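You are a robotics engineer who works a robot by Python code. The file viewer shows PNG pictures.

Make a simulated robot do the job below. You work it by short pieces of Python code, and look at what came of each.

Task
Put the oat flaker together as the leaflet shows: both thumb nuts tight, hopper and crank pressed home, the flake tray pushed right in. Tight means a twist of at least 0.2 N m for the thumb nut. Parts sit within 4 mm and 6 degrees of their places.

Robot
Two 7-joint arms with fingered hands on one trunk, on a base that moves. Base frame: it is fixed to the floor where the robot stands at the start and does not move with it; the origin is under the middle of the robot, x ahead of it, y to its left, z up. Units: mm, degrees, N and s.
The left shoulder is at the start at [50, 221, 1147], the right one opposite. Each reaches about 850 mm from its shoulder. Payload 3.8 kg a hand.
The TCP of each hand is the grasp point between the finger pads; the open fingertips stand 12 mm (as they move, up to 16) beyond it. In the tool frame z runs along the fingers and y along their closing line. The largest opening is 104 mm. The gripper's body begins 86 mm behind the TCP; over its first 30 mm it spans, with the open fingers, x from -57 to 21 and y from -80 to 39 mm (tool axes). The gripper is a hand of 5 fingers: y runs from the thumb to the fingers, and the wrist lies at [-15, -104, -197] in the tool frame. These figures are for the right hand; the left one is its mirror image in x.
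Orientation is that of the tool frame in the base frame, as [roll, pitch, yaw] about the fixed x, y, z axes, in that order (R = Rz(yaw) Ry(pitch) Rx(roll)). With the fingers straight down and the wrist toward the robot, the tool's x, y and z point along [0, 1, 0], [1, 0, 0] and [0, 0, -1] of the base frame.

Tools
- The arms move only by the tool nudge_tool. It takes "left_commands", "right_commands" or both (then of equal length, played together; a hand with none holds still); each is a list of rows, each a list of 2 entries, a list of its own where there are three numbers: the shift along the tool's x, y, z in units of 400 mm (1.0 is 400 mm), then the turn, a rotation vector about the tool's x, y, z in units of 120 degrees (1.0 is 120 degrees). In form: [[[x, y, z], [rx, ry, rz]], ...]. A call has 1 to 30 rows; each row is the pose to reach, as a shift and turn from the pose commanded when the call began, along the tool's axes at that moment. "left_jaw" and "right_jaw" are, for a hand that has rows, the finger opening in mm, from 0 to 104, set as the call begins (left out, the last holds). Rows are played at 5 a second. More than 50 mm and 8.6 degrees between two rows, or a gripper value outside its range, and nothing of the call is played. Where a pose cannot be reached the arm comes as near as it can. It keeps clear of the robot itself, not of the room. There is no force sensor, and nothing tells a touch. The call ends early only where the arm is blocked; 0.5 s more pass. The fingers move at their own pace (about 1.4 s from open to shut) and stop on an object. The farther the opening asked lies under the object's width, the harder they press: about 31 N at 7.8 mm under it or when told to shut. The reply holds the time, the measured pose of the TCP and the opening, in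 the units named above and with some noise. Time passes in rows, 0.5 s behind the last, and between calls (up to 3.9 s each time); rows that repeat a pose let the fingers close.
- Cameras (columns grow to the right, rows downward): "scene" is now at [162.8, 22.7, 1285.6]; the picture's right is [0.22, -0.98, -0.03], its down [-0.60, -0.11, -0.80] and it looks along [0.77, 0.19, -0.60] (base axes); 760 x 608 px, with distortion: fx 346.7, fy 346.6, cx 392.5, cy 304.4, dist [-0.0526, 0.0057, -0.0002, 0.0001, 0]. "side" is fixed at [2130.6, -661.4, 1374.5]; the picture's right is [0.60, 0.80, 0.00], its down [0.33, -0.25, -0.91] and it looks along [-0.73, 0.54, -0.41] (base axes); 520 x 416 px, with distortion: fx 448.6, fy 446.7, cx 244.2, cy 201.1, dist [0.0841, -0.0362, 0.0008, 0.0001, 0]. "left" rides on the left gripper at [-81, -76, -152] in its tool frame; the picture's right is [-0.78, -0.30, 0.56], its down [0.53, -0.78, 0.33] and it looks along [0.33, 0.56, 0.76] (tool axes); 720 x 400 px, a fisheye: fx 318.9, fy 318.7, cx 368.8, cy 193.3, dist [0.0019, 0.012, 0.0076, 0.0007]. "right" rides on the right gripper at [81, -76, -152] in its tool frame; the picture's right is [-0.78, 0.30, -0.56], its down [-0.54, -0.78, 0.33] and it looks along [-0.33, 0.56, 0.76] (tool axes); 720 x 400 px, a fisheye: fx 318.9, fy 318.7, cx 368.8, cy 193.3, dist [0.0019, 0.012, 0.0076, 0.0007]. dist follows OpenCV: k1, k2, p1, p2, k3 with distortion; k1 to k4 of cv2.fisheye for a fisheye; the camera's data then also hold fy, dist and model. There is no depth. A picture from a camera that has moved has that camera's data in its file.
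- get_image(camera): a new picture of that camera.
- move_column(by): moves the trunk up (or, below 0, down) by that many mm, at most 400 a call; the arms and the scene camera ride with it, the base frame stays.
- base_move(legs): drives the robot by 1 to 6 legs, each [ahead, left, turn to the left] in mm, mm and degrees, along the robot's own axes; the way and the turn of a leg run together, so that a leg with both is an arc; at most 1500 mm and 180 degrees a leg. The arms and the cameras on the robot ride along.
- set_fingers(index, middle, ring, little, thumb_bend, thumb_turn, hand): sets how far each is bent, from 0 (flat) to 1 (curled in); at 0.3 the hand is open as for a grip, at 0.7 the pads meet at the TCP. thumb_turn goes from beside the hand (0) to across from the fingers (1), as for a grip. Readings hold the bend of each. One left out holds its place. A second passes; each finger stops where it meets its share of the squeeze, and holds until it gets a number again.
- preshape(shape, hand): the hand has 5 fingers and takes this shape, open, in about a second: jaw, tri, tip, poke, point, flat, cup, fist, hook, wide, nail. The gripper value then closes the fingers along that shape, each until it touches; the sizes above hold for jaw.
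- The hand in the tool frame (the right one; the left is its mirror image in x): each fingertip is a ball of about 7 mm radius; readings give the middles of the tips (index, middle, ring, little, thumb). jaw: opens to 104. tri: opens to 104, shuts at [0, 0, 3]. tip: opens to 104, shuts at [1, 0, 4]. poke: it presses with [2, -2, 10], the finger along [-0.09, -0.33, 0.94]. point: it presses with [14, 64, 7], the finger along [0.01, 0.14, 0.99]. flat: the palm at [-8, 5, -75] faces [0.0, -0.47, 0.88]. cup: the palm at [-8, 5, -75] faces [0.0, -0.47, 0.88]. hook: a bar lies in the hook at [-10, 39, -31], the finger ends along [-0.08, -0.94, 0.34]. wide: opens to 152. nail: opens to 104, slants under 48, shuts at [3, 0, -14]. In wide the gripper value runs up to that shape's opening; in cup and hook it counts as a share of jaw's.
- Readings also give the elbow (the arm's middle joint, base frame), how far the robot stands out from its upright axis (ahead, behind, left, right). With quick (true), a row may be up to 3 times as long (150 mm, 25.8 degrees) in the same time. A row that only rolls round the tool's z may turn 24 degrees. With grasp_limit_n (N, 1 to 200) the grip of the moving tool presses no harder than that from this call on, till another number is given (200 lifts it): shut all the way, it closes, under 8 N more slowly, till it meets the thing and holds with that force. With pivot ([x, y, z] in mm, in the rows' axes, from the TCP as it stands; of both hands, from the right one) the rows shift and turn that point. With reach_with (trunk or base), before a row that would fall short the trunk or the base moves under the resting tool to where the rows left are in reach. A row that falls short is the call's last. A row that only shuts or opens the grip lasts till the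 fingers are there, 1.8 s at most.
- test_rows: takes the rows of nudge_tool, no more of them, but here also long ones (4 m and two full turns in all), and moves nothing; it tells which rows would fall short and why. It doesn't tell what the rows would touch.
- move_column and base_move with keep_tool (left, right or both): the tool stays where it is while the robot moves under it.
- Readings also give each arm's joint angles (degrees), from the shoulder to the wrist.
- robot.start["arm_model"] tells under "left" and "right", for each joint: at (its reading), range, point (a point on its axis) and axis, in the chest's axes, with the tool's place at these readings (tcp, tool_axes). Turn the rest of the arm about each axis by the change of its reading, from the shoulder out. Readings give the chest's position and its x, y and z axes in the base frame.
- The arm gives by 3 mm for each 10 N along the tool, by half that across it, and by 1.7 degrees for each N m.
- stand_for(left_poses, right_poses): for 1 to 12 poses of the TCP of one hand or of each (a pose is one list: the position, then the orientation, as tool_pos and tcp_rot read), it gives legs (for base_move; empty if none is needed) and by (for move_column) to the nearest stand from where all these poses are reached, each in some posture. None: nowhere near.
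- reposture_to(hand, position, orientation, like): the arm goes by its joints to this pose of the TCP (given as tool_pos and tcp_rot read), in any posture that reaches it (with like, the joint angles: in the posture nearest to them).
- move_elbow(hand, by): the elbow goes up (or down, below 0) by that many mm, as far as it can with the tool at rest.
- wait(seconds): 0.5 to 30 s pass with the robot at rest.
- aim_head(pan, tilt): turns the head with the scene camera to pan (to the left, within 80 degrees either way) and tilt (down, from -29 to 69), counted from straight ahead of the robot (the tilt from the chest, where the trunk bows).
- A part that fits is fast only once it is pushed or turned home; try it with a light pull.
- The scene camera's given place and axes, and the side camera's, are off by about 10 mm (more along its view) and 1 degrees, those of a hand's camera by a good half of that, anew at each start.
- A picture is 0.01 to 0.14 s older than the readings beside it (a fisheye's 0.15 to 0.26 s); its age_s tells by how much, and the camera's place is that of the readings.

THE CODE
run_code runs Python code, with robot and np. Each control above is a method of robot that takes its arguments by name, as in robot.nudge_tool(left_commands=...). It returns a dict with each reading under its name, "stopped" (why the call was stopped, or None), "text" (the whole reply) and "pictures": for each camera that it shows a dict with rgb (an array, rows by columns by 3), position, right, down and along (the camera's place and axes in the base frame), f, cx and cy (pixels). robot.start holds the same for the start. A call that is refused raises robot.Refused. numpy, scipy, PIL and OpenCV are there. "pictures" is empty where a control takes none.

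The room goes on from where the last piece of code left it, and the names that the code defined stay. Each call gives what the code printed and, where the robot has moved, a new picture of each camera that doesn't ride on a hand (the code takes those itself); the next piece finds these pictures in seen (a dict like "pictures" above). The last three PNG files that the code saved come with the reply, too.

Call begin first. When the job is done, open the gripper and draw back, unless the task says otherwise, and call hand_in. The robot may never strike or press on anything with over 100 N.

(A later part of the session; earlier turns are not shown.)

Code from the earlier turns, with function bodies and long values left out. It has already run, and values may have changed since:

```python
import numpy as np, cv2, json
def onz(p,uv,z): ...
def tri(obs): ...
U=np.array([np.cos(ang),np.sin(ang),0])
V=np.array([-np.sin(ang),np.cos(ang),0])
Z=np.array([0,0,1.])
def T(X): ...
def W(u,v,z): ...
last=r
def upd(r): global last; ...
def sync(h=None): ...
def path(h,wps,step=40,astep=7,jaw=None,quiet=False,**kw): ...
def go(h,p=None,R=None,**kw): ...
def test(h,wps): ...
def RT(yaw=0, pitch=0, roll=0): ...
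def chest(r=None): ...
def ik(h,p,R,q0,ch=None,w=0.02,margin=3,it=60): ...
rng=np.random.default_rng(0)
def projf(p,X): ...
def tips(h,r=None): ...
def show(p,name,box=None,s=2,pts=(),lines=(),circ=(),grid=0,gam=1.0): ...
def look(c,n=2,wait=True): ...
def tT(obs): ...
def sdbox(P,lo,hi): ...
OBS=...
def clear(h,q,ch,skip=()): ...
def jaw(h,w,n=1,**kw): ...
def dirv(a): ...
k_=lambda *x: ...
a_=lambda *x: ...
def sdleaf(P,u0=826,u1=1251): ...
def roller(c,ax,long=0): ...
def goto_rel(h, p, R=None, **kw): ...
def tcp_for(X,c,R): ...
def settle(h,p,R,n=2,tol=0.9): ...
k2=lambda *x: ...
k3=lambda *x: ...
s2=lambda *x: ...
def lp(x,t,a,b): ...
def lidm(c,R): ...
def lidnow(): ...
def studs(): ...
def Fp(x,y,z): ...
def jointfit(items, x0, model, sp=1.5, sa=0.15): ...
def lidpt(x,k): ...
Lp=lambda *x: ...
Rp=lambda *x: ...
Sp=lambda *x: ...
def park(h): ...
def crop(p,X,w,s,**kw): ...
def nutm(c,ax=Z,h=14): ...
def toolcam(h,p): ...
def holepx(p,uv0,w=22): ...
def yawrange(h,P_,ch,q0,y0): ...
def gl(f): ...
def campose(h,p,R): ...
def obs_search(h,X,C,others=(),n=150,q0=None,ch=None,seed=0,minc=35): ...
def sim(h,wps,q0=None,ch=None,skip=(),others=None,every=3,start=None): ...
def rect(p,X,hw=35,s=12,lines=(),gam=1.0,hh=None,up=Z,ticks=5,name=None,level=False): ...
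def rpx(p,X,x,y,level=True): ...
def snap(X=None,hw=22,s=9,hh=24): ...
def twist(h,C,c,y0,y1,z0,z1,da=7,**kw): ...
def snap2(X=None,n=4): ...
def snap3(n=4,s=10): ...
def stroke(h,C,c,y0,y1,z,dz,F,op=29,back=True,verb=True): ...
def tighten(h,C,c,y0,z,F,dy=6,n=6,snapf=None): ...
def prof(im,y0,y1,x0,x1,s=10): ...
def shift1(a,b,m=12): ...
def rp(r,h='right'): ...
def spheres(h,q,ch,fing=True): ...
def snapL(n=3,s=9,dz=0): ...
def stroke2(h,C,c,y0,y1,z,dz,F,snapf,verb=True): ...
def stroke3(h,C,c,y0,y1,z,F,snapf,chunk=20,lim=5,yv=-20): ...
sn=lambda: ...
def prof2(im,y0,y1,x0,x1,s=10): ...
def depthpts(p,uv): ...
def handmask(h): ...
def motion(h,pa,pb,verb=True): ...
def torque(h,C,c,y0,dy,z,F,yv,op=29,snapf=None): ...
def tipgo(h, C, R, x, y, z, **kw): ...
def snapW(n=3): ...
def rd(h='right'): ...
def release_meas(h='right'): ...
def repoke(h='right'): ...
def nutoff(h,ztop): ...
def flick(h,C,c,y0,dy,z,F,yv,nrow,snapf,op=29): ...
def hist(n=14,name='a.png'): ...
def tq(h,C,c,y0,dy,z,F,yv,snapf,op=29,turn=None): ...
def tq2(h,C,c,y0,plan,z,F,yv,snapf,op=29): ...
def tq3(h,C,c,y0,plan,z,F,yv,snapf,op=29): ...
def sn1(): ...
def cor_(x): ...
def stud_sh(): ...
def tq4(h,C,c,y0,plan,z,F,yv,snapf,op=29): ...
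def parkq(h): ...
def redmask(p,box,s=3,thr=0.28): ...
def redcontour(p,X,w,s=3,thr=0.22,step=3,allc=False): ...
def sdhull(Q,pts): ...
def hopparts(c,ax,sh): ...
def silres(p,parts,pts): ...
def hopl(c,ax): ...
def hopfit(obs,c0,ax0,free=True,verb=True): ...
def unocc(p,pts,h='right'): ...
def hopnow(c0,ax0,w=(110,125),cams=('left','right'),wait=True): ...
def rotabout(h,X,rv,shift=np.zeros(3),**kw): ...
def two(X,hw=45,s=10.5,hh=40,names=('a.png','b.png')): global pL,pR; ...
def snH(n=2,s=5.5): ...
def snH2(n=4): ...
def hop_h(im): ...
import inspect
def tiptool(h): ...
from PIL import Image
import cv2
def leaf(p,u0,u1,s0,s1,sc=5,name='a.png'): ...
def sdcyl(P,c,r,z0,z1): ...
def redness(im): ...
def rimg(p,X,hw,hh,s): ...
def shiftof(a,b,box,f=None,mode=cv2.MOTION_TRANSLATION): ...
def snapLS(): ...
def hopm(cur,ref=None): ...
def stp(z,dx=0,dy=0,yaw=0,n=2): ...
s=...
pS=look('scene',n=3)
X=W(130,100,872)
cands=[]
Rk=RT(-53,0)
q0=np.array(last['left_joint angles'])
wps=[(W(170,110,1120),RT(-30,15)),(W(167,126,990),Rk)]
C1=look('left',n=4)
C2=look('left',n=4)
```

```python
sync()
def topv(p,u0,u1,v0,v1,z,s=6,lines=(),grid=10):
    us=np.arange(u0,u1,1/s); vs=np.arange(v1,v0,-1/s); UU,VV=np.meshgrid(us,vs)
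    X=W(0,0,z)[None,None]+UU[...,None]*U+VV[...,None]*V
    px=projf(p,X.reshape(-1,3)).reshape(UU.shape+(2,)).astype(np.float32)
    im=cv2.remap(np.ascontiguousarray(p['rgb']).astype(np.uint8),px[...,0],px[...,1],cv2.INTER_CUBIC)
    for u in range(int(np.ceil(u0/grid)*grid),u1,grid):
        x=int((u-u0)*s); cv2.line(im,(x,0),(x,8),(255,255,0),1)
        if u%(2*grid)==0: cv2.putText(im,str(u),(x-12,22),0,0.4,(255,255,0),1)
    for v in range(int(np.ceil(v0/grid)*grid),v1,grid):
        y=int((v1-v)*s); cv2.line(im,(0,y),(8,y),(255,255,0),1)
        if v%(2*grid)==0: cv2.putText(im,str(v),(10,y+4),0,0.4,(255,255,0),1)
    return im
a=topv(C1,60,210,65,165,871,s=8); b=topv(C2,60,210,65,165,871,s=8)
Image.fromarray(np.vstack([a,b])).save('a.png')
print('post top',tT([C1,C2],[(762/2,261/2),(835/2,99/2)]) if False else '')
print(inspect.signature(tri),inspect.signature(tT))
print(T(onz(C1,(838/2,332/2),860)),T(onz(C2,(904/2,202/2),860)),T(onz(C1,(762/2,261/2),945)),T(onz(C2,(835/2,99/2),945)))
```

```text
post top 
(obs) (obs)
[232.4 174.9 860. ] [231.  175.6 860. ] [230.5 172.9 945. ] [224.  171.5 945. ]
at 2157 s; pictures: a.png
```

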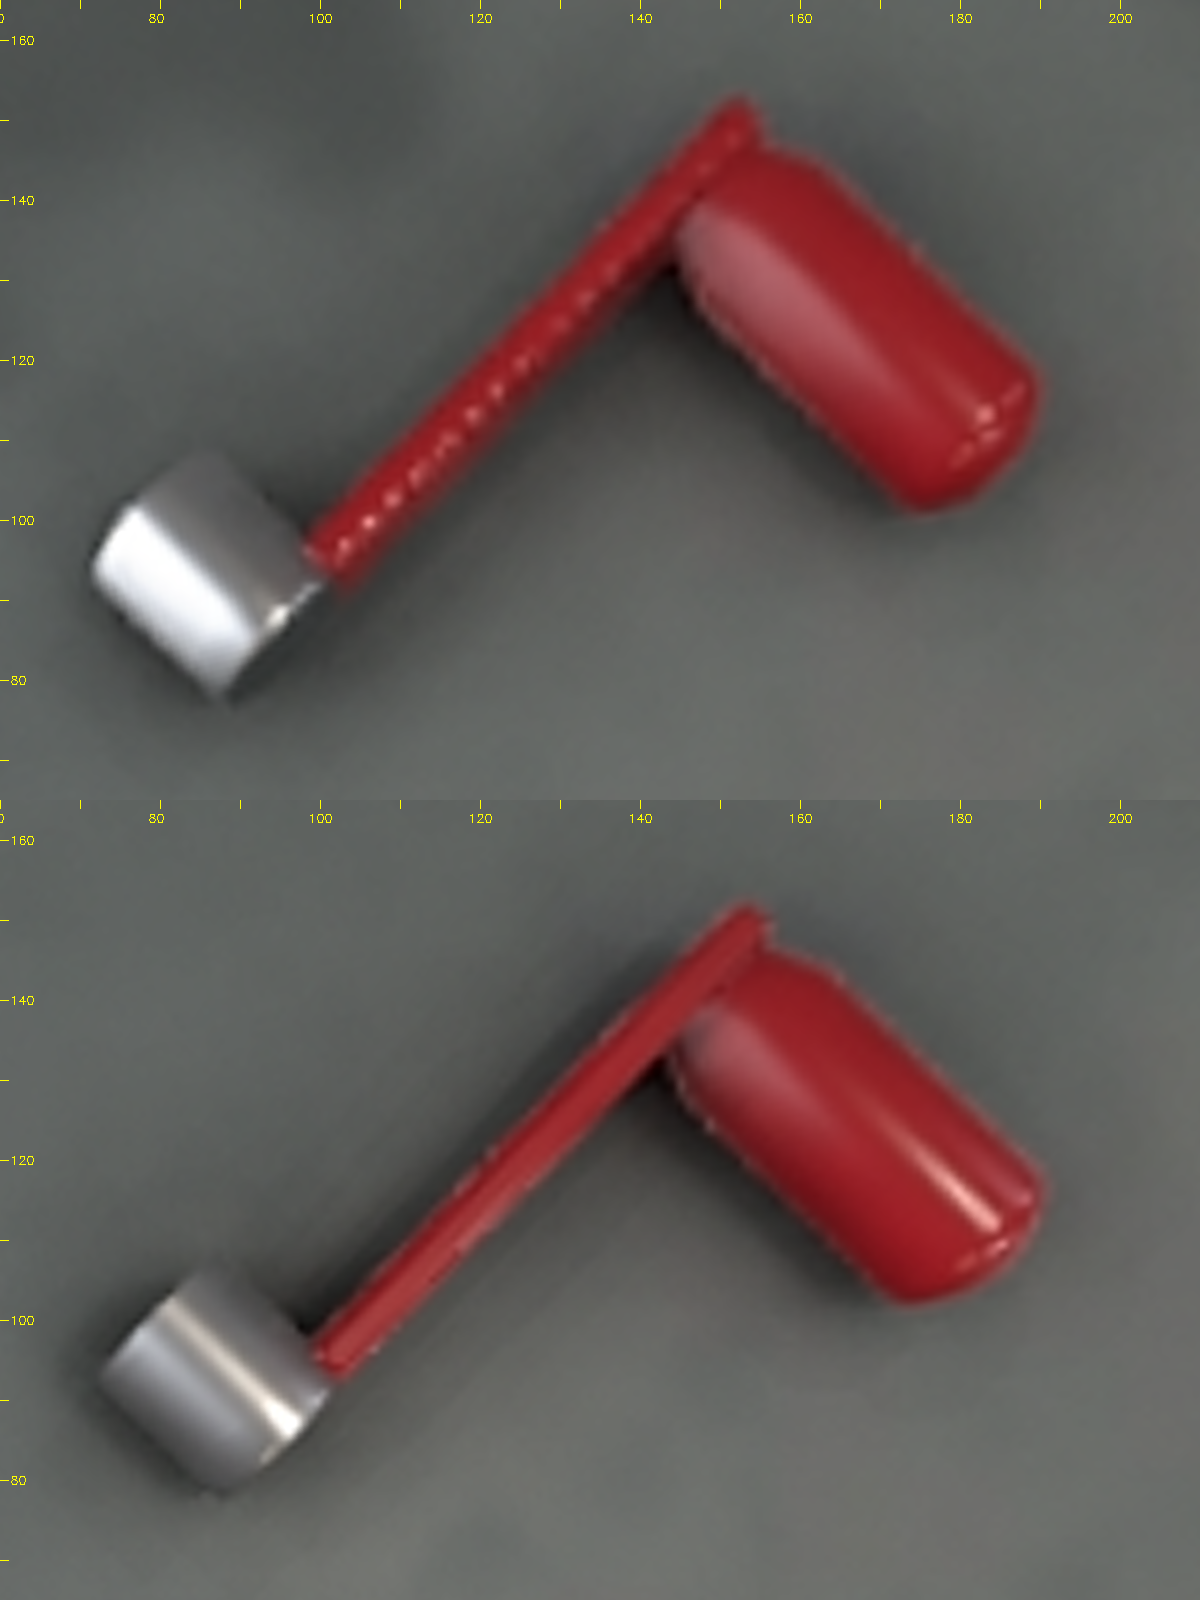

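```python
from scipy.spatial.transform import Rotation as Rot
OBS['rack2_old']=None; OBS.pop('rack2_old')
TH=np.radians(27)
# crank frame columns: a,h,n
def crankR(a,h): return np.column_stack([a,h,np.cross(a,h)])
RL_c=np.column_stack([[0,-1,0],[1,0,0],[0,0,1]]).astype(float); pL_c=np.array([76.8,36.8,-2.0])
zt=np.array([np.cos(TH),-np.sin(TH),0]); yt=np.array([0,0,-1.]); RR_c=np.column_stack([np.cross(yt,zt),yt,zt]); pR_c=-2.5*zt
ak=np.cos(np.radians(46.6))*U+np.sin(np.radians(46.6))*V; hk=np.cross(ak,Z)
Rc0=crankR(ak,hk); print(Rc0[:,2], np.degrees(Rot.from_matrix((Rc0@RL_c).T@RT(-43.4,0)).magnitude()))
rng_=np.array([[j['range'] for j in robot.start['arm_model'][h]['joints']] if isinstance(robot.start['arm_model'][h],dict) and 'joints' in robot.start['arm_model'][h] else 0 for h in ('left','right')])
print(rng_); print(type(rng),rng)
ch=chest()
qL0=np.array([34,34,-28,59,75,-62,-61.]); qR0=np.array([54.4,24.9,-35.9,90.7,29.1,-90.7,33.0])
Rfin=crankR(-Z,U)
q,er=ik('right',W(700,162.9,976)+Rfin@pR_c,Rfin@RR_c,qR0,ch); print('final',np.round(q),er,clear('right',q,ch))
```

```text
[ 0.  0. -1.] 6.985649391917345e-16
[0 0]
<class 'numpy.random._generator.Generator'> Generator(PCG64)
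final [ 25.  31. -12.  82.  53. -61.  13.] 0.011654971057113054 (25, 'flaker', 'finger')
at 2157 s; pictures: none, as the robot has not moved
```

```python
am=robot.start['arm_model']
print(type(am['left']), am['left'].keys() if isinstance(am['left'],dict) else len(am['left']))
print({k:(v if not isinstance(v,(list,np.ndarray)) else np.round(np.array(v),1).tolist() if not isinstance(v[0],dict) else [x.get('range') for x in v]) for k,v in am['left'].items()})
s=spheres('left',qL0,ch); print(s[:3],len(s))
```

```text
<class 'dict'> dict_keys(['at', 'range', 'point', 'axis', 'slides', 'tcp', 'tool_axes'])
Traceback (most recent call last):
  File "code215", line 3, in <module>
    print({k:(v if not isinstance(v,(list,np.ndarray)) else np.round(np.array(v),1).tolist() if not isinstance(v[0],dict) else [x.get('range') for x in v]) for k,v in am['left'].items()})
                                                            ~~~~~~~~^^^^^^^^^^^^^^^
numpy._core._exceptions._UFuncOutputCastingError: Cannot cast ufunc 'multiply' output from dtype('float64') to dtype('bool') with casting rule 'same_kind'
at 2157 s; pictures: none, as the robot has not moved
```

```python
JR={h:np.array(am[h]['range'],float) for h in ('left','right')}; print(JR)
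s=spheres('left',qL0,ch); print(s[:2],len(s),[x[2] for x in s])
def marg(h,q): return float(np.min(np.minimum(q-JR[h][:,0],JR[h][:,1]-q)))
def armgap(qL,qR,ch,fing=False):
    a=spheres('left',qL,ch,fing); b=spheres('right',qR,ch,fing)
    A=np.array([x[0] for x in a]); ra=np.array([x[1] for x in a]); B=np.array([x[0] for x in b]); rb=np.array([x[1] for x in b])
    D=np.linalg.norm(A[:,None]-B[None],axis=2)-ra[:,None]-rb[None]; i,j=np.unravel_index(D.argmin(),D.shape)
    return round(float(D.min())),a[i][2],b[j][2]
out=[]
import time; t0=time.time()
for beta in (0,30,60,90):
  for yaw in (-90,-60,-30,0,30):
    for pit in (-30,0,30):
      Rc=Rot.from_rotvec(Z*np.radians(yaw)).as_matrix()@Rot.from_rotvec(V*np.radians(pit)).as_matrix()@Rot.from_rotvec(-U*np.radians(beta)).as_matrix()@crankR(V,U)
      for c in ((420,50,1030),):
        C=W(*c)
        qL,eL=ik('left',C+Rc@pL_c,Rc@RL_c,qL0,ch)
        if eL>1: continue
        qR,eR=ik('right',C+Rc@pR_c,Rc@RR_c,qR0,ch)
        if eR>1: continue
        out.append((min(marg('left',qL),marg('right',qR)),beta,yaw,pit,c,qL,qR,clear('left',qL,ch),clear('right',qR,ch),armgap(qL,qR,ch)))
out.sort(key=lambda x:-x[0])
for o in out[:25]: print(round(o[0]),o[1:5],np.round(o[5]),np.round(o[6]),o[7],o[8],o[9])
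print(time.time()-t0)
```

```text
{'left': array([[ -66.,  170.],
       [ -23.,  147.],
       [-147.,  147.],
       [   2.,  144.],
       [-164.,  164.],
       [-115.,  115.],
       [-172.,  172.]]), 'right': array([[ -66.,  170.],
       [ -23.,  147.],
       [-147.,  147.],
       [   2.,  144.],
       [-164.,  164.],
       [-115.,  115.],
       [-172.,  172.]])}
[(array([ 416.7, -441.5, 1326.4]), 55, 'upper'), (array([ 402.2, -388.4, 1277.8]), 55, 'upper')] 30 ['upper', 'upper', 'upper', 'upper', 'upper', 'elbow', 'fore', 'fore', 'fore', 'fore', 'fore', 'fore', 'fore', 'fore', 'fore', 'fore', 'wrist', 'base', 'base', 'base', 'palm', 'palm', 'palm', 'cam', 'cam', 'finger', 'finger', 'finger', 'finger', 'finger']
36 (0, -30, -30, (420, 50, 1030)) [ 38.  13. -30.  86.  54. -73.  12.] [ 35.  22. -90.  95. -79. -76.  82.] (44, 'hopper', 'finger') (121, 'rack2', 'finger') (18, 'finger', 'finger')
31 (30, 0, -30, (420, 50, 1030)) [ 49.   8. -34.  65.  54. -83.  30.] [ 28.  33. -71. 113. -51. -48.  73.] (62, 'flaker', 'finger') (121, 'flaker', 'finger') (18, 'finger', 'finger')
30 (30, 30, -30, (420, 50, 1030)) [ 35.   7. -21.  83.  31. -85.  55.] [ 24.  40. -56. 107.  12.   0.  15.] (46, 'rack2', 'finger') (99, 'flaker', 'finger') (18, 'finger', 'finger')
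29 (60, 30, -30, (420, 50, 1030)) [ 55.   6. -34.  41.  67. -86.  39.] [ 30.  32. -54. 115.  17. -45.  22.] (18, 'rack2', 'palm') (108, 'flaker', 'finger') (18, 'finger', 'finger')
25 (0, 0, 0, (420, 50, 1030)) [ 37.   2. -37.  90.   1. -88.  37.] [  0.   7. -35.  80.  13.  52. -10.] (75, 'hopper', 'finger') (82, 'table', 'wrist') (18, 'finger', 'finger')
25 (0, 0, -30, (420, 50, 1030)) [ 25.   2. -18.  98.  20. -75.  32.] [ -2.  17. -35.  98.   3.  24. -18.] (87, 'hopper', 'finger') (114, 'flaker', 'finger') (18, 'finger', 'finger')
22 (30, -30, -30, (420, 50, 1030)) [ 59.   1. -41.  48.  65. -89.   2.] [ 41.  15. -88. 101. -46. -93.  77.] (14, 'flaker', 'finger') (122, 'rack2', 'finger') (18, 'finger', 'finger')
21 (30, 0, 0, (420, 50, 1030)) [ 57.  -1. -45.  55.  33. -94.  36.] [ 26.  33. -74. 106. -76. -51. 122.] (52, 'rack2', 'finger') (104, 'flaker', 'finger') (18, 'finger', 'finger')
19 (30, -30, 0, (420, 50, 1030)) [ 60.  -0. -56.  58.  44. -91.  14.] [ 40.  15. -92.  95. -60. -96. 112.] (22, 'flaker', 'finger') (122, 'rack2', 'finger') (18, 'finger', 'finger')
19 (0, 30, -30, (420, 50, 1030)) [ 18.  -4. -18. 105.  -9. -78.  57.] [ 28.  34. -59.  83.   4.  46.  11.] (88, 'rack2', 'finger') (70, 'flaker', 'base') (18, 'finger', 'finger')
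16 (30, 30, 0, (420, 50, 1030)) [ 55.   5. -43.  61.  31. -99.  63.] [ 18.  35. -51.  98.  19.  18.  30.] (18, 'rack2', 'finger') (76, 'flaker', 'finger') (18, 'finger', 'finger')
16 (0, 0, 30, (420, 50, 1030)) [ 49.  -3. -58.  72.  -8. -98.  37.] [  4.  -7. -33.  60.  20.  74.   6.] (47, 'hopper', 'palm') (62, 'table', 'base') (18, 'finger', 'finger')
15 (0, 30, 0, (420, 50, 1030)) [  40.    1.  -39.   85.   -9. -100.   62.] [ 19.  21. -51.  70.  12.  61.  21.] (71, 'rack2', 'finger') (24, 'table', 'wrist') (18, 'finger', 'finger')
14 (0, -30, 0, (420, 50, 1030)) [ 38.   8. -41.  93.  23. -80.  15.] [  40.    9. -100.   71.  -84. -101.  116.] (28, 'hopper', 'finger') (100, 'table', 'base') (18, 'finger', 'finger')
14 (30, -30, 30, (420, 50, 1030)) [ 58.  -9. -62.  54.  14. -97.  18.] [  35.    9.  -91.   81.  -71. -101.  146.] (20, 'flaker', 'palm') (116, 'rack2', 'finger') (18, 'finger', 'finger')
7 (0, 30, 30, (420, 50, 1030)) [  60.   -8.  -60.   50.    1. -108.   59.] [ 13.   8. -43.  62.  20.  68.  34.] (-14, 'hopper', 'cam') (29, 'table', 'wrist') (18, 'finger', 'finger')
4 (0, -60, -30, (420, 50, 1030)) [ 48.  11. -38.  72.  76. -82. -15.] [  46.   -1. -101.   73.  -57. -111.   75.] (34, 'flaker', 'finger') (92, 'table', 'cam') (18, 'finger', 'finger')
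3 (0, -60, 0, (420, 50, 1030)) [ 41.  14. -44.  95.  47. -77. -11.] [  32.  -16.  -81.   39.  -90. -112.  107.] (31, 'flaker', 'finger') (61, 'table', 'cam') (18, 'finger', 'finger')
3 (30, 0, 30, (420, 50, 1030)) [ 72. -20. -71.  17.  32. -93.  36.] [-11.  -1. -28.  94.  22.  28.  12.] (-29, 'hopper', 'cam') (93, 'flaker', 'palm') (18, 'finger', 'finger')
3 (0, -30, 30, (420, 50, 1030)) [ 38.   3. -54.  91.  -7. -85.  13.] [  30.  -13.  -80.   34.  -98. -112.  154.] (15, 'flaker', 'finger') (64, 'table', 'base') (18, 'finger', 'finger')
3 (30, -60, -30, (420, 50, 1030)) [ 64.  -7. -46.  37.  67. -99. -24.] [  37.   -9.  -77.   72.  -55. -112.   76.] (7, 'flaker', 'palm') (123, 'rack2', 'finger') (14, 'elbow', 'wrist')
3 (30, -60, 0, (420, 50, 1030)) [ 55.   0. -55.  67.  44. -95. -10.] [  32.  -10.  -77.   66.  -69. -112.  106.] (4, 'flaker', 'palm') (115, 'rack2', 'finger') (18, 'finger', 'finger')
3 (30, -60, 30, (420, 50, 1030)) [ 48.   0. -62.  79.  12. -94.  -4.] [  26.  -19.  -66.   46.  -88. -112.  143.] (2, 'flaker', 'palm') (107, 'rack2', 'finger') (18, 'finger', 'finger')
9.690696001052856
at 2157 s; pictures: none, as the robot has not moved
```

```python
Rk=RT(-43.4,0); pk=W(166.5,123.5,873)
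r=robot.preshape(shape='tri',hand='left'); upd(r)
jaw('left',40,n=3,grasp_limit_n=22)
print(last['left_bend'],last['left_fingertips'])
go('left',W(120,120,975),RT(-48,0))
go('left',pk-6*ak+95*Z,Rk)
go('left',pk-6*ak+60*Z,Rk)
C3=look('left',n=4); show(C3,'l.png')
Image.fromarray(topv(C3,60,260,65,205,871,s=6)).save('a.png')
print(T(tips('left')))
```

```text
[0.54, 0.55, 0.95, 0.96, 0.54, 1.0] [[-7.8, 26.1, 4.5], [8.1, 27.1, 4.2], [25.5, -6.7, -55.3], [35.6, -7.5, -62.1], [0.3, -28.8, 3.1]]
left T [118.3 120.8 972.7] err [-1.1  1.5 -2.3] aerr 0.1 open 39.5 q [40.6, 52.4, -39.0, 72.7, 87.8, -61.7, -48.3]
left T [162.  121.3 967.2] err [ 0.8  2.1 -0.8] aerr 0.3 open 39.5 q [40.4, 52.4, -43.1, 79.9, 81.9, -56.4, -34.5]
left T [161.6 120.2 932. ] err [-0.1  1.3 -1. ] aerr 0.4 open 39.5 q [38.2, 50.1, -43.5, 76.0, 82.0, -53.4, -38.3]
[[185.8 132.4 928.3]
 [174.9 144.  928.6]
 [139.  131.7 988.1]
 [131.1 138.  994.9]
 [142.2  98.  929.9]]
at 2163 s; pictures: scene, side, l.png, a.png
```

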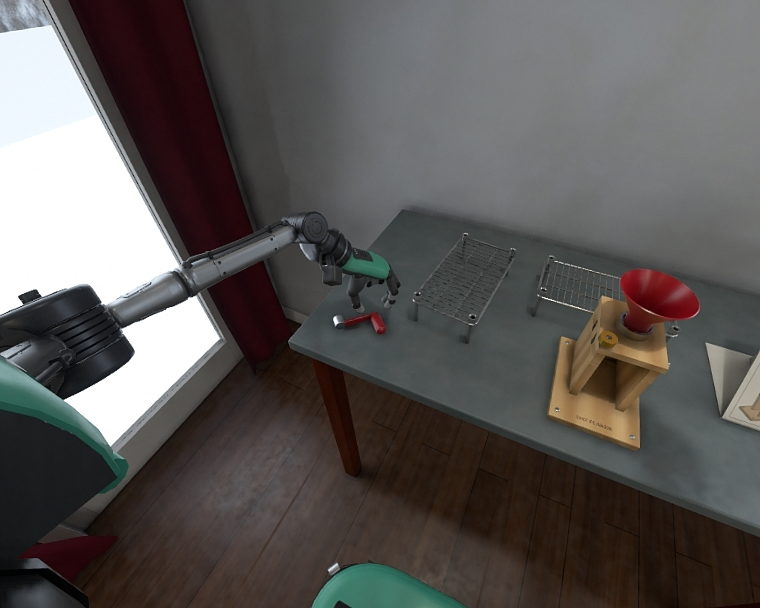

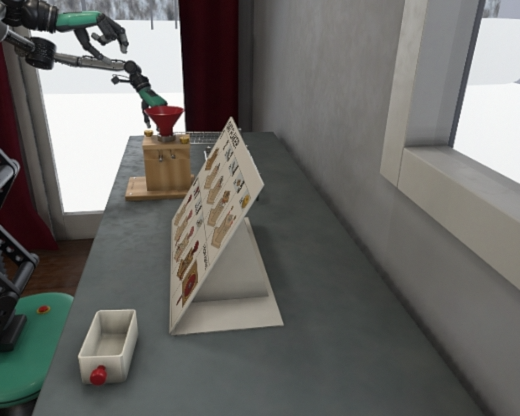

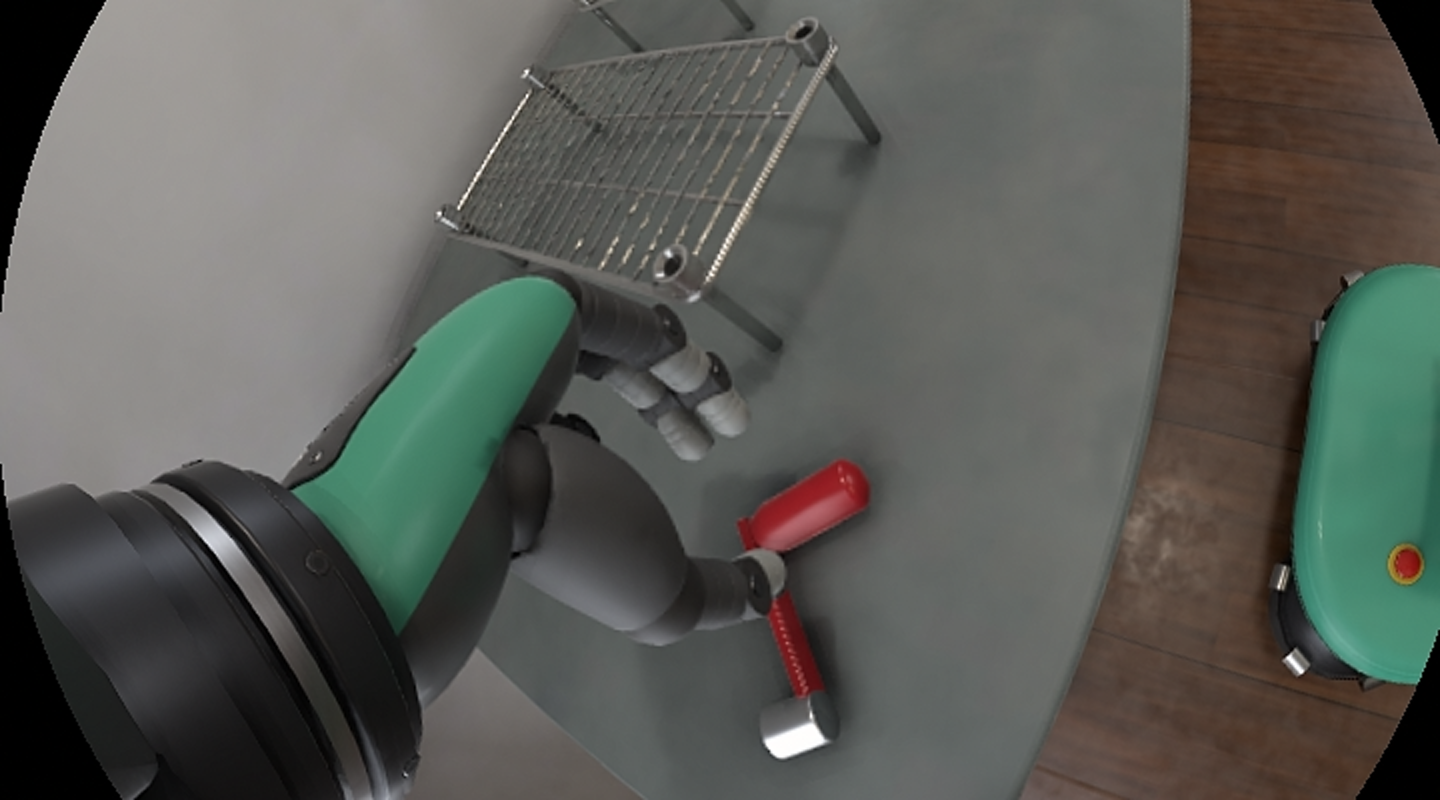

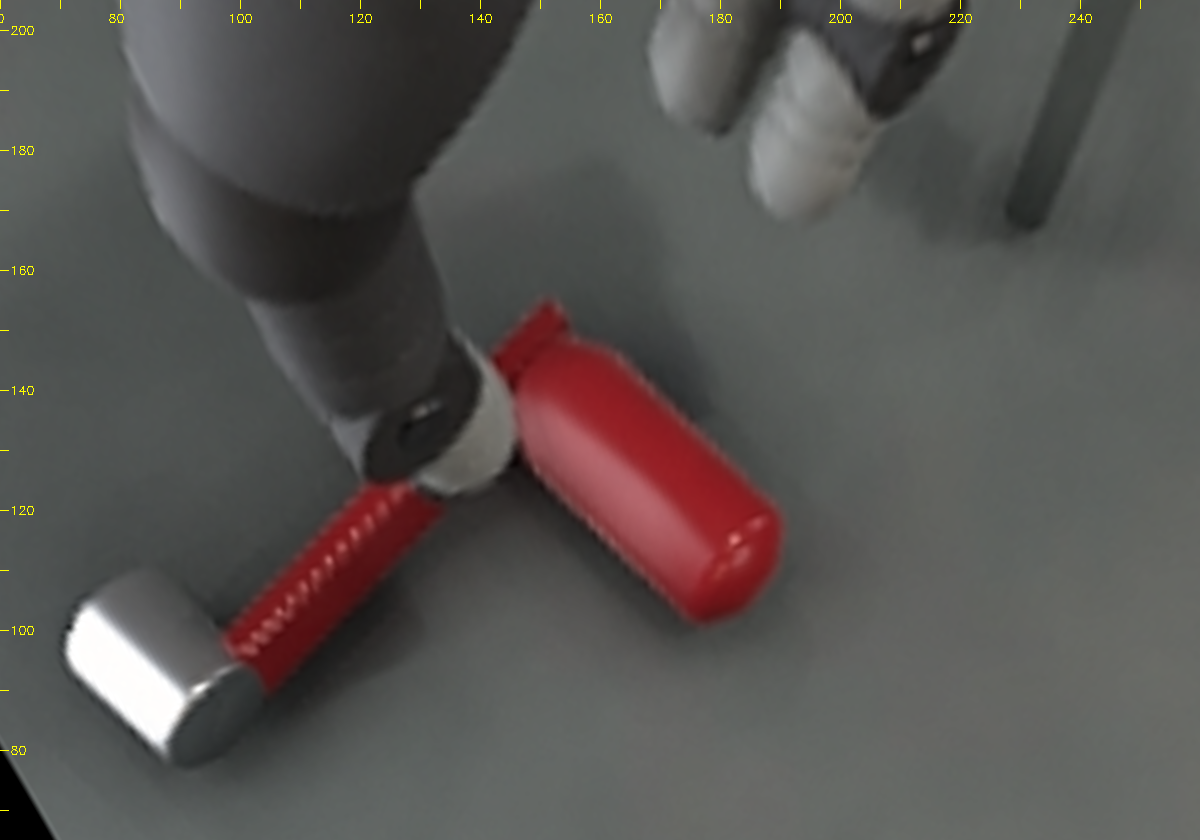

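```python
pk=W(166.3,124,873.5)
go('left',pk-3*ak+25*Z,Rk,step=15)
go('left',pk-1*ak,Rk,step=8)
C4=look('left',n=3); show(C4,'l.png')
Image.fromarray(topv(C4,60,260,65,205,871,s=6)).save('a.png')
print(T(tips('left')))
show(look('scene',n=3),'s.png',box=(310,250,450,350),s=9)
```

```text
left T [165.2 123.5 897.8] err [ 1.6  1.  -0.7] aerr 0.4 open 39.5 q [37.3, 46.4, -44.0, 70.5, 81.7, -50.9, -42.1]
left T [165.4 123.9 874.4] err [0.1 0.6 0.9] aerr 0.3 open 39.5 q [36.6, 43.8, -44.1, 66.1, 82.1, -49.2, -45.6]
[[189.  137.6 869.5]
 [178.1 149.2 869.8]
 [142.2 136.9 929.3]
 [134.3 143.2 936.1]
 [145.4 103.2 871.1]]
at 2166 s; pictures: scene, side, l.png, a.png, s.png
```

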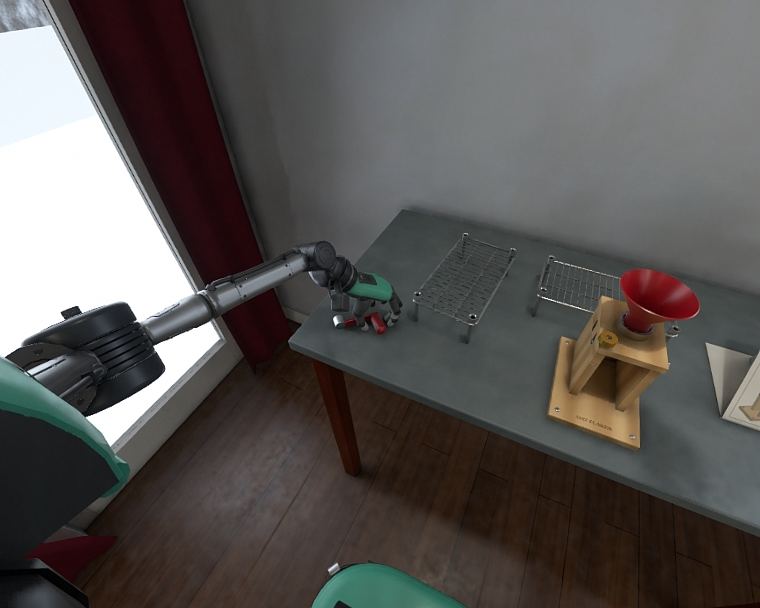

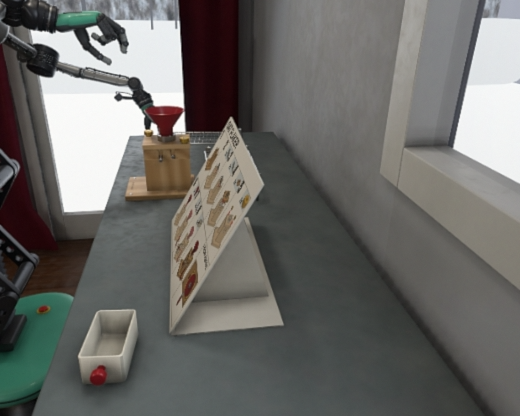

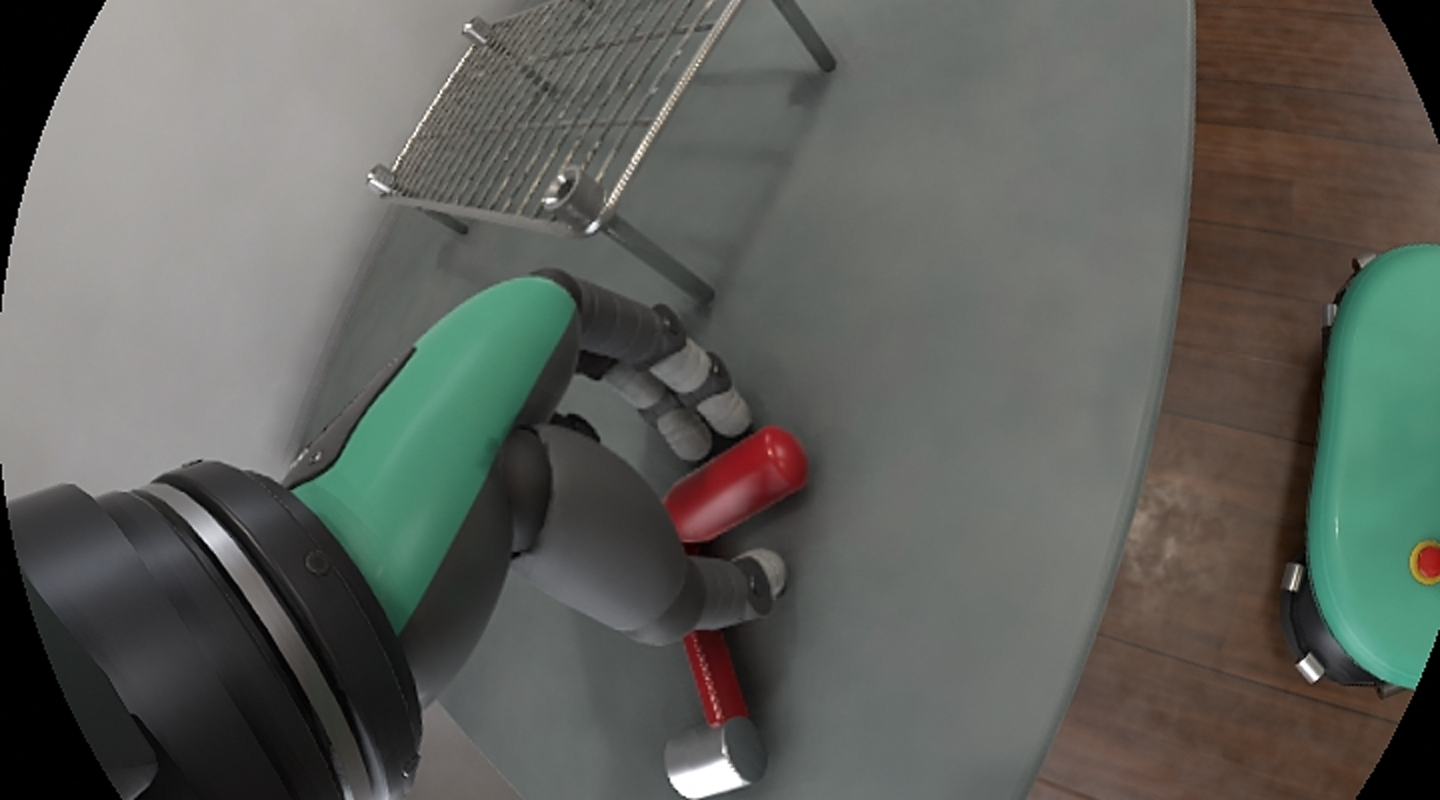

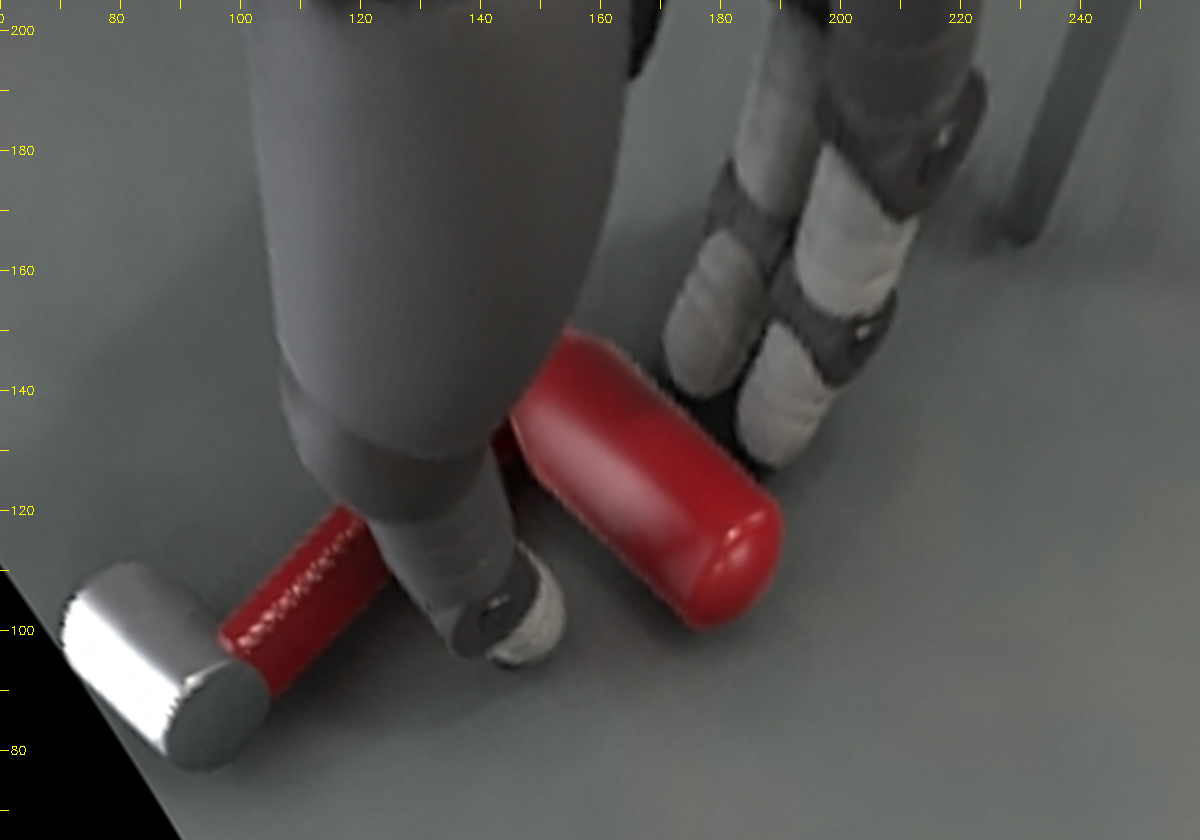

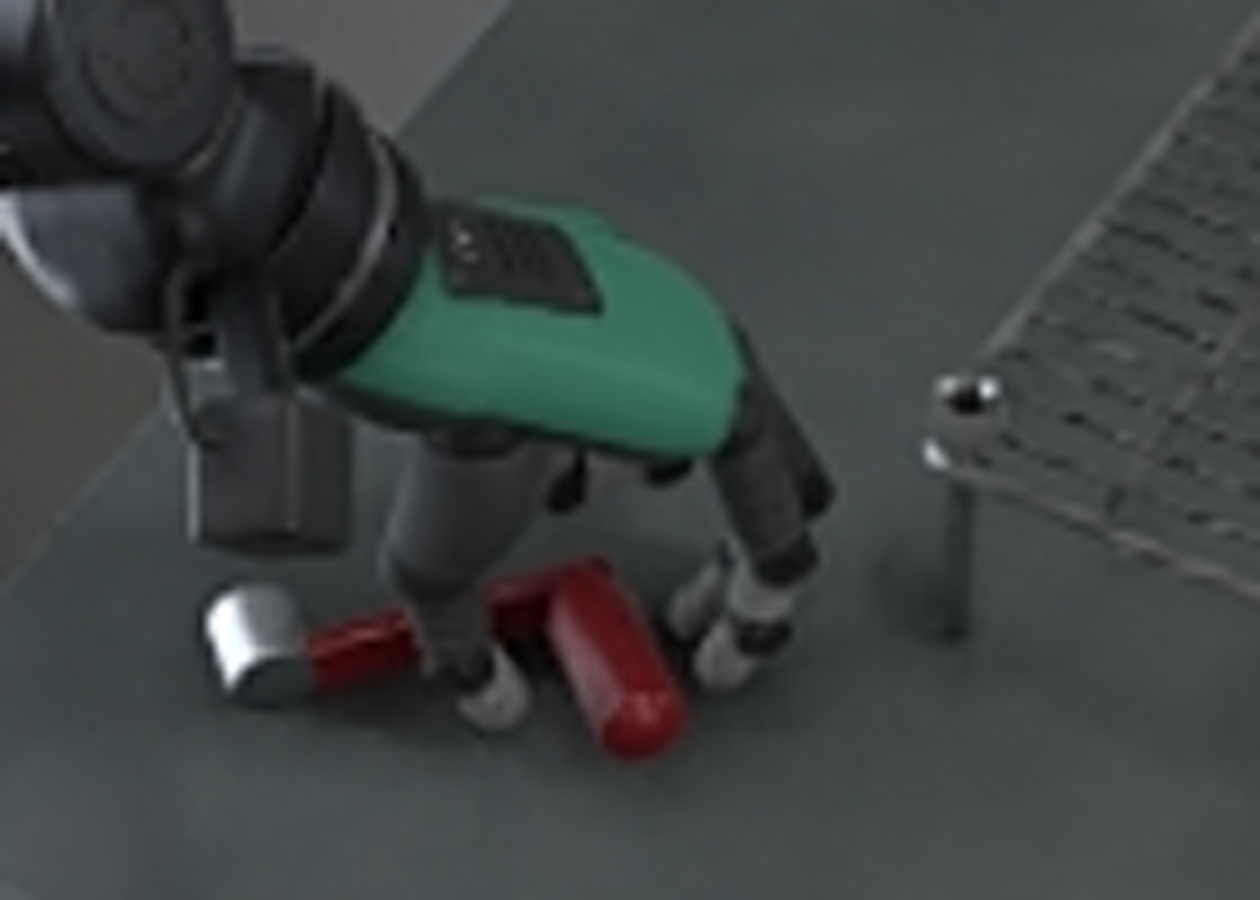

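```python
pk2=pk+1.5*ak-2*hk-0.7*Z
go('left',pk2,Rk)
jaw('left',0,n=8,grasp_limit_n=22)
print(last['left_opening'],last['left_fingertips'])
C5=look('left',n=3)
go('left',pk2+12*Z,Rk,step=4)
C6=look('left',n=3)
r=robot.wait(seconds=3); upd(r)
C7=look('left',n=3)
print(last['left_opening'],last['left_fingertips'])
ims=[cv2.resize(np.ascontiguousarray(c['rgb'][170:400,300:440]).astype(np.uint8),None,fx=4,fy=4,interpolation=cv2.INTER_CUBIC) for c in (C5,C6,C7)]
Image.fromarray(np.hstack(ims)).save('a.png')
show(look('scene',n=3),'s.png',box=(310,250,450,350),s=9)
```

```text
left T [165.4 128.1 873.3] err [0.4 1.7 0.5] aerr 0.4 open 39.5 q [37.2, 43.1, -44.1, 64.8, 82.2, -49.4, -46.2]
14.3 [[-9.6, 13.1, 3.8], [9.1, 12.9, 3.2], [25.0, -5.1, -65.3], [36.4, -6.5, -70.9], [0.9, -18.3, 2.7]]
left T [166.1 128.9 884.2] err [ 1.4  2.1 -0.6] aerr 0.3 open 14.2 q [37.5, 44.0, -43.9, 66.7, 81.6, -50.2, -44.5]
13.6 [[-9.6, 13.1, 3.8], [8.0, 13.6, 4.2], [24.5, -5.1, -65.9], [36.4, -6.5, -70.9], [-0.9, -16.3, 2.6]]
at 2176 s; pictures: scene, side, a.png, s.png
```

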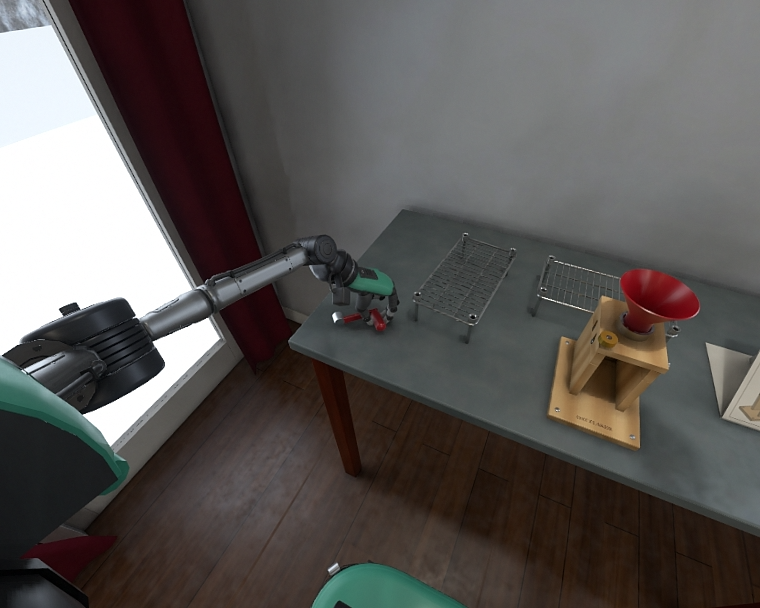

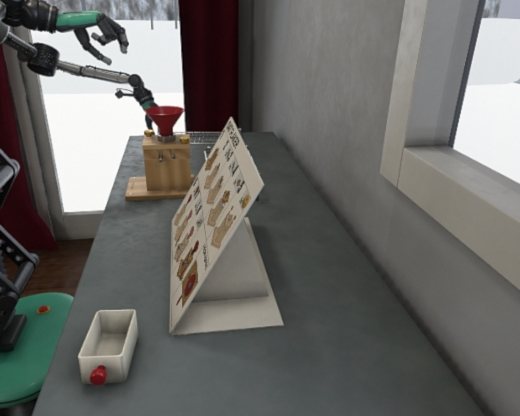

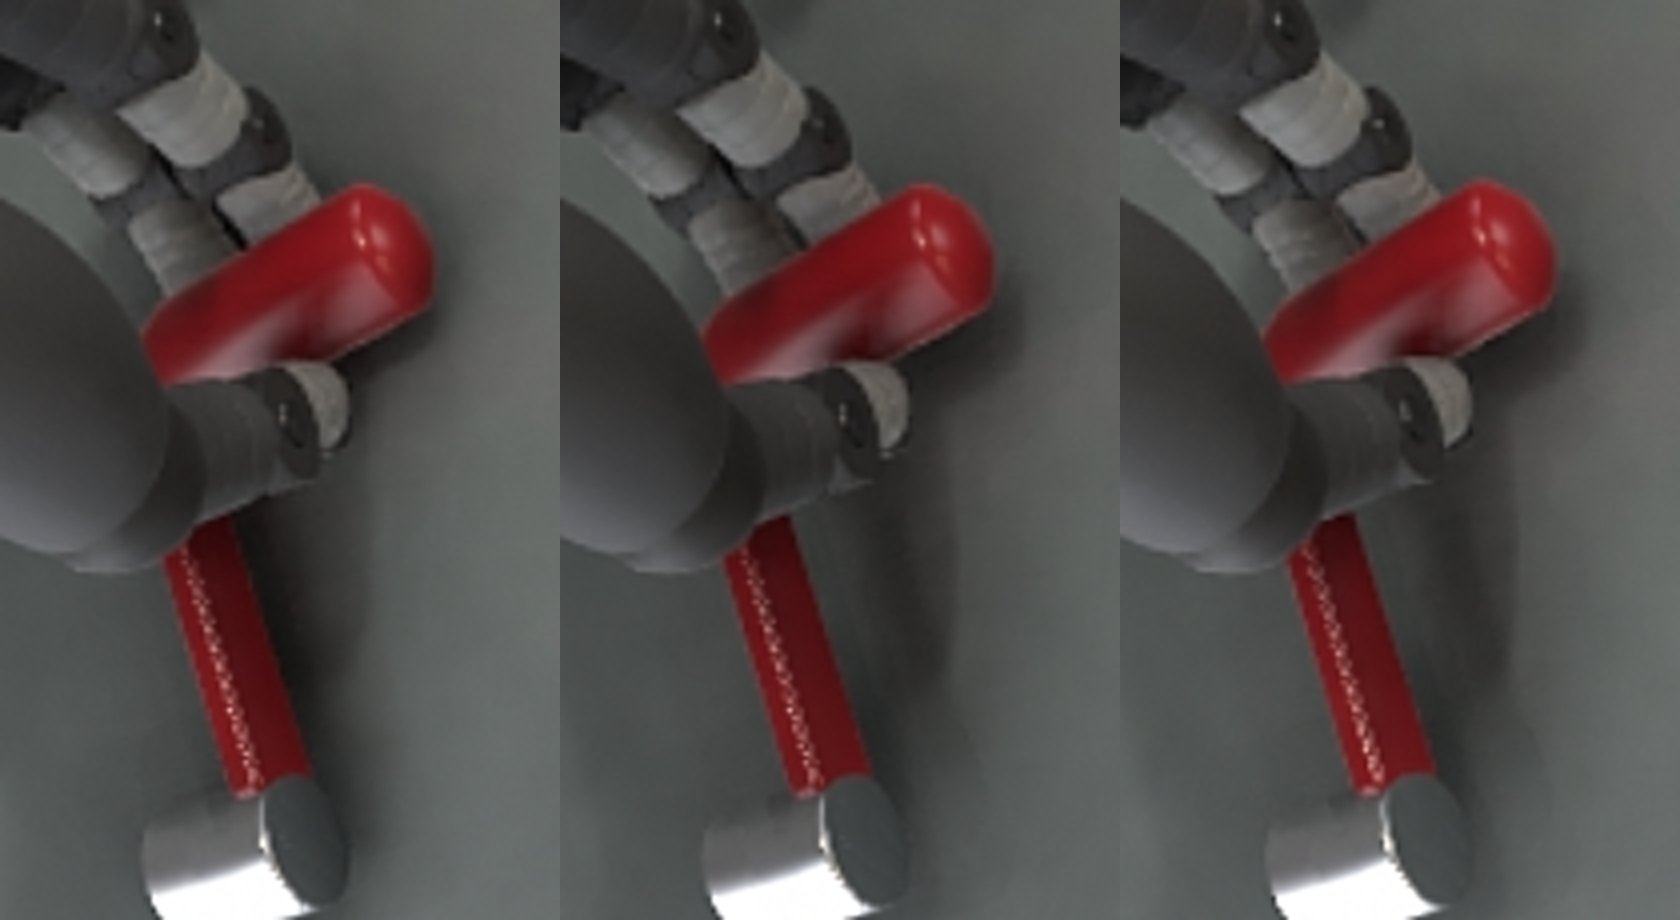

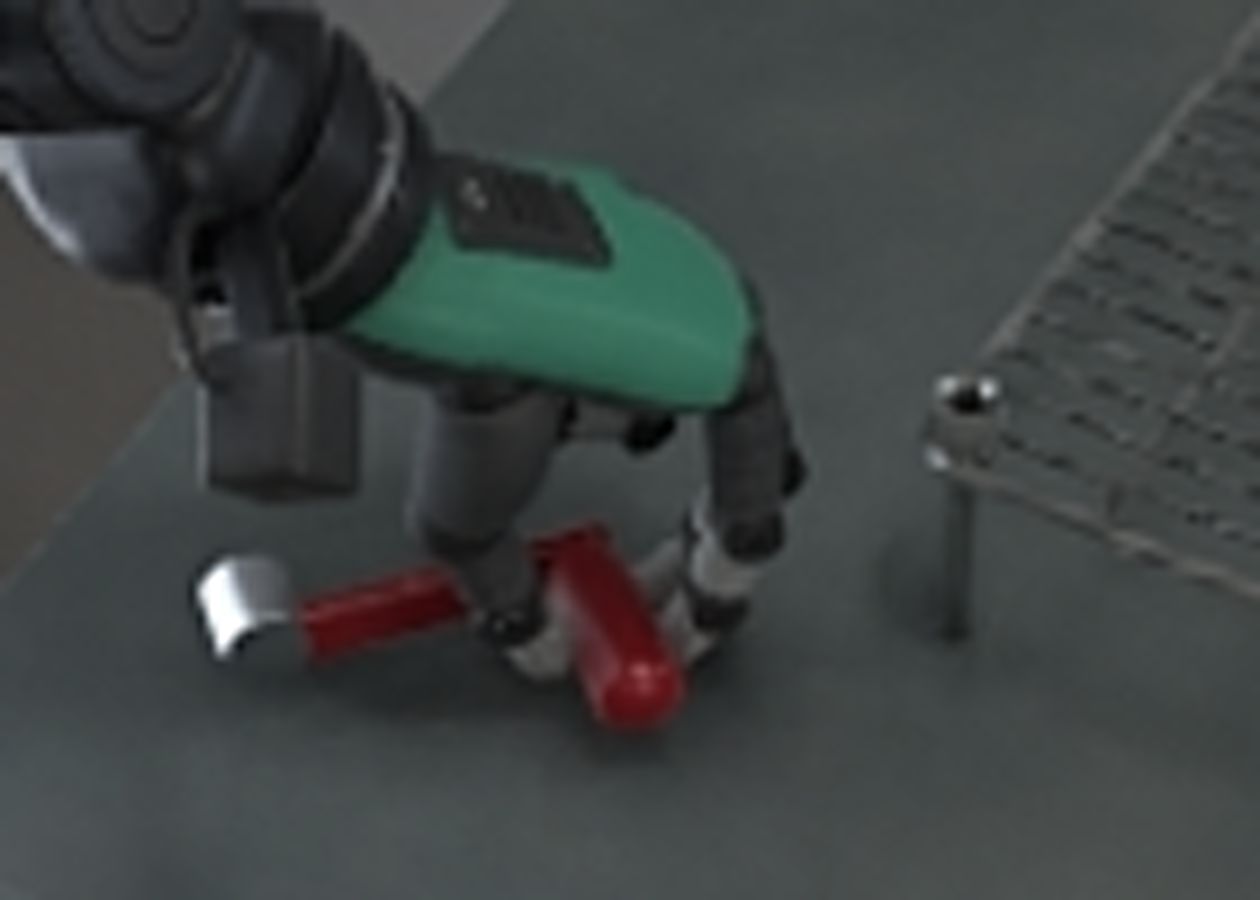

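```python
cs=[C7]
for i in range(2):
    r=robot.wait(seconds=5); upd(r); cs.append(look('left',n=3))
    print(last['left_opening'],last['left_fingertips'],last['left_bend'])
ims=[cv2.resize(np.ascontiguousarray(c['rgb'][170:400,300:440]).astype(np.uint8),None,fx=4,fy=4,interpolation=cv2.INTER_CUBIC) for c in cs]
Image.fromarray(np.hstack(ims)).save('a.png')
a0=C5['rgb'].astype(np.float32)
for c in [C6]+cs:
    b=c['rgb'].astype(np.float32)
    print('handle',shiftof(a0,b,(365,212,412,256),redness)[0],'bar',shiftof(a0,b,(340,330,385,375),redness)[0])
```

```text
13.2 [[-9.6, 13.1, 3.8], [8.0, 13.6, 4.2], [24.5, -5.1, -65.9], [36.4, -6.5, -70.9], [0.1, -16.8, 3.0]] [0.65, 0.65, 1.0, 1.0, 0.62, 1.0]
13.0 [[-7.8, 12.6, 4.9], [8.0, 13.6, 4.2], [24.5, -5.1, -65.9], [36.4, -6.5, -70.9], [-1.4, -16.9, 2.9]] [0.64, 0.65, 1.0, 1.0, 0.62, 1.0]
handle [-0.1  0. ] bar [-0.1  0.1]
handle [ 0.2 -0.9] bar [ 0.7 -0.3]
handle [ 0.  -0.5] bar [-0.5 -0.5]
handle [ 0.2 -0.6] bar [-0.5 -0.6]
at 2187 s; pictures: scene, side, a.png
```

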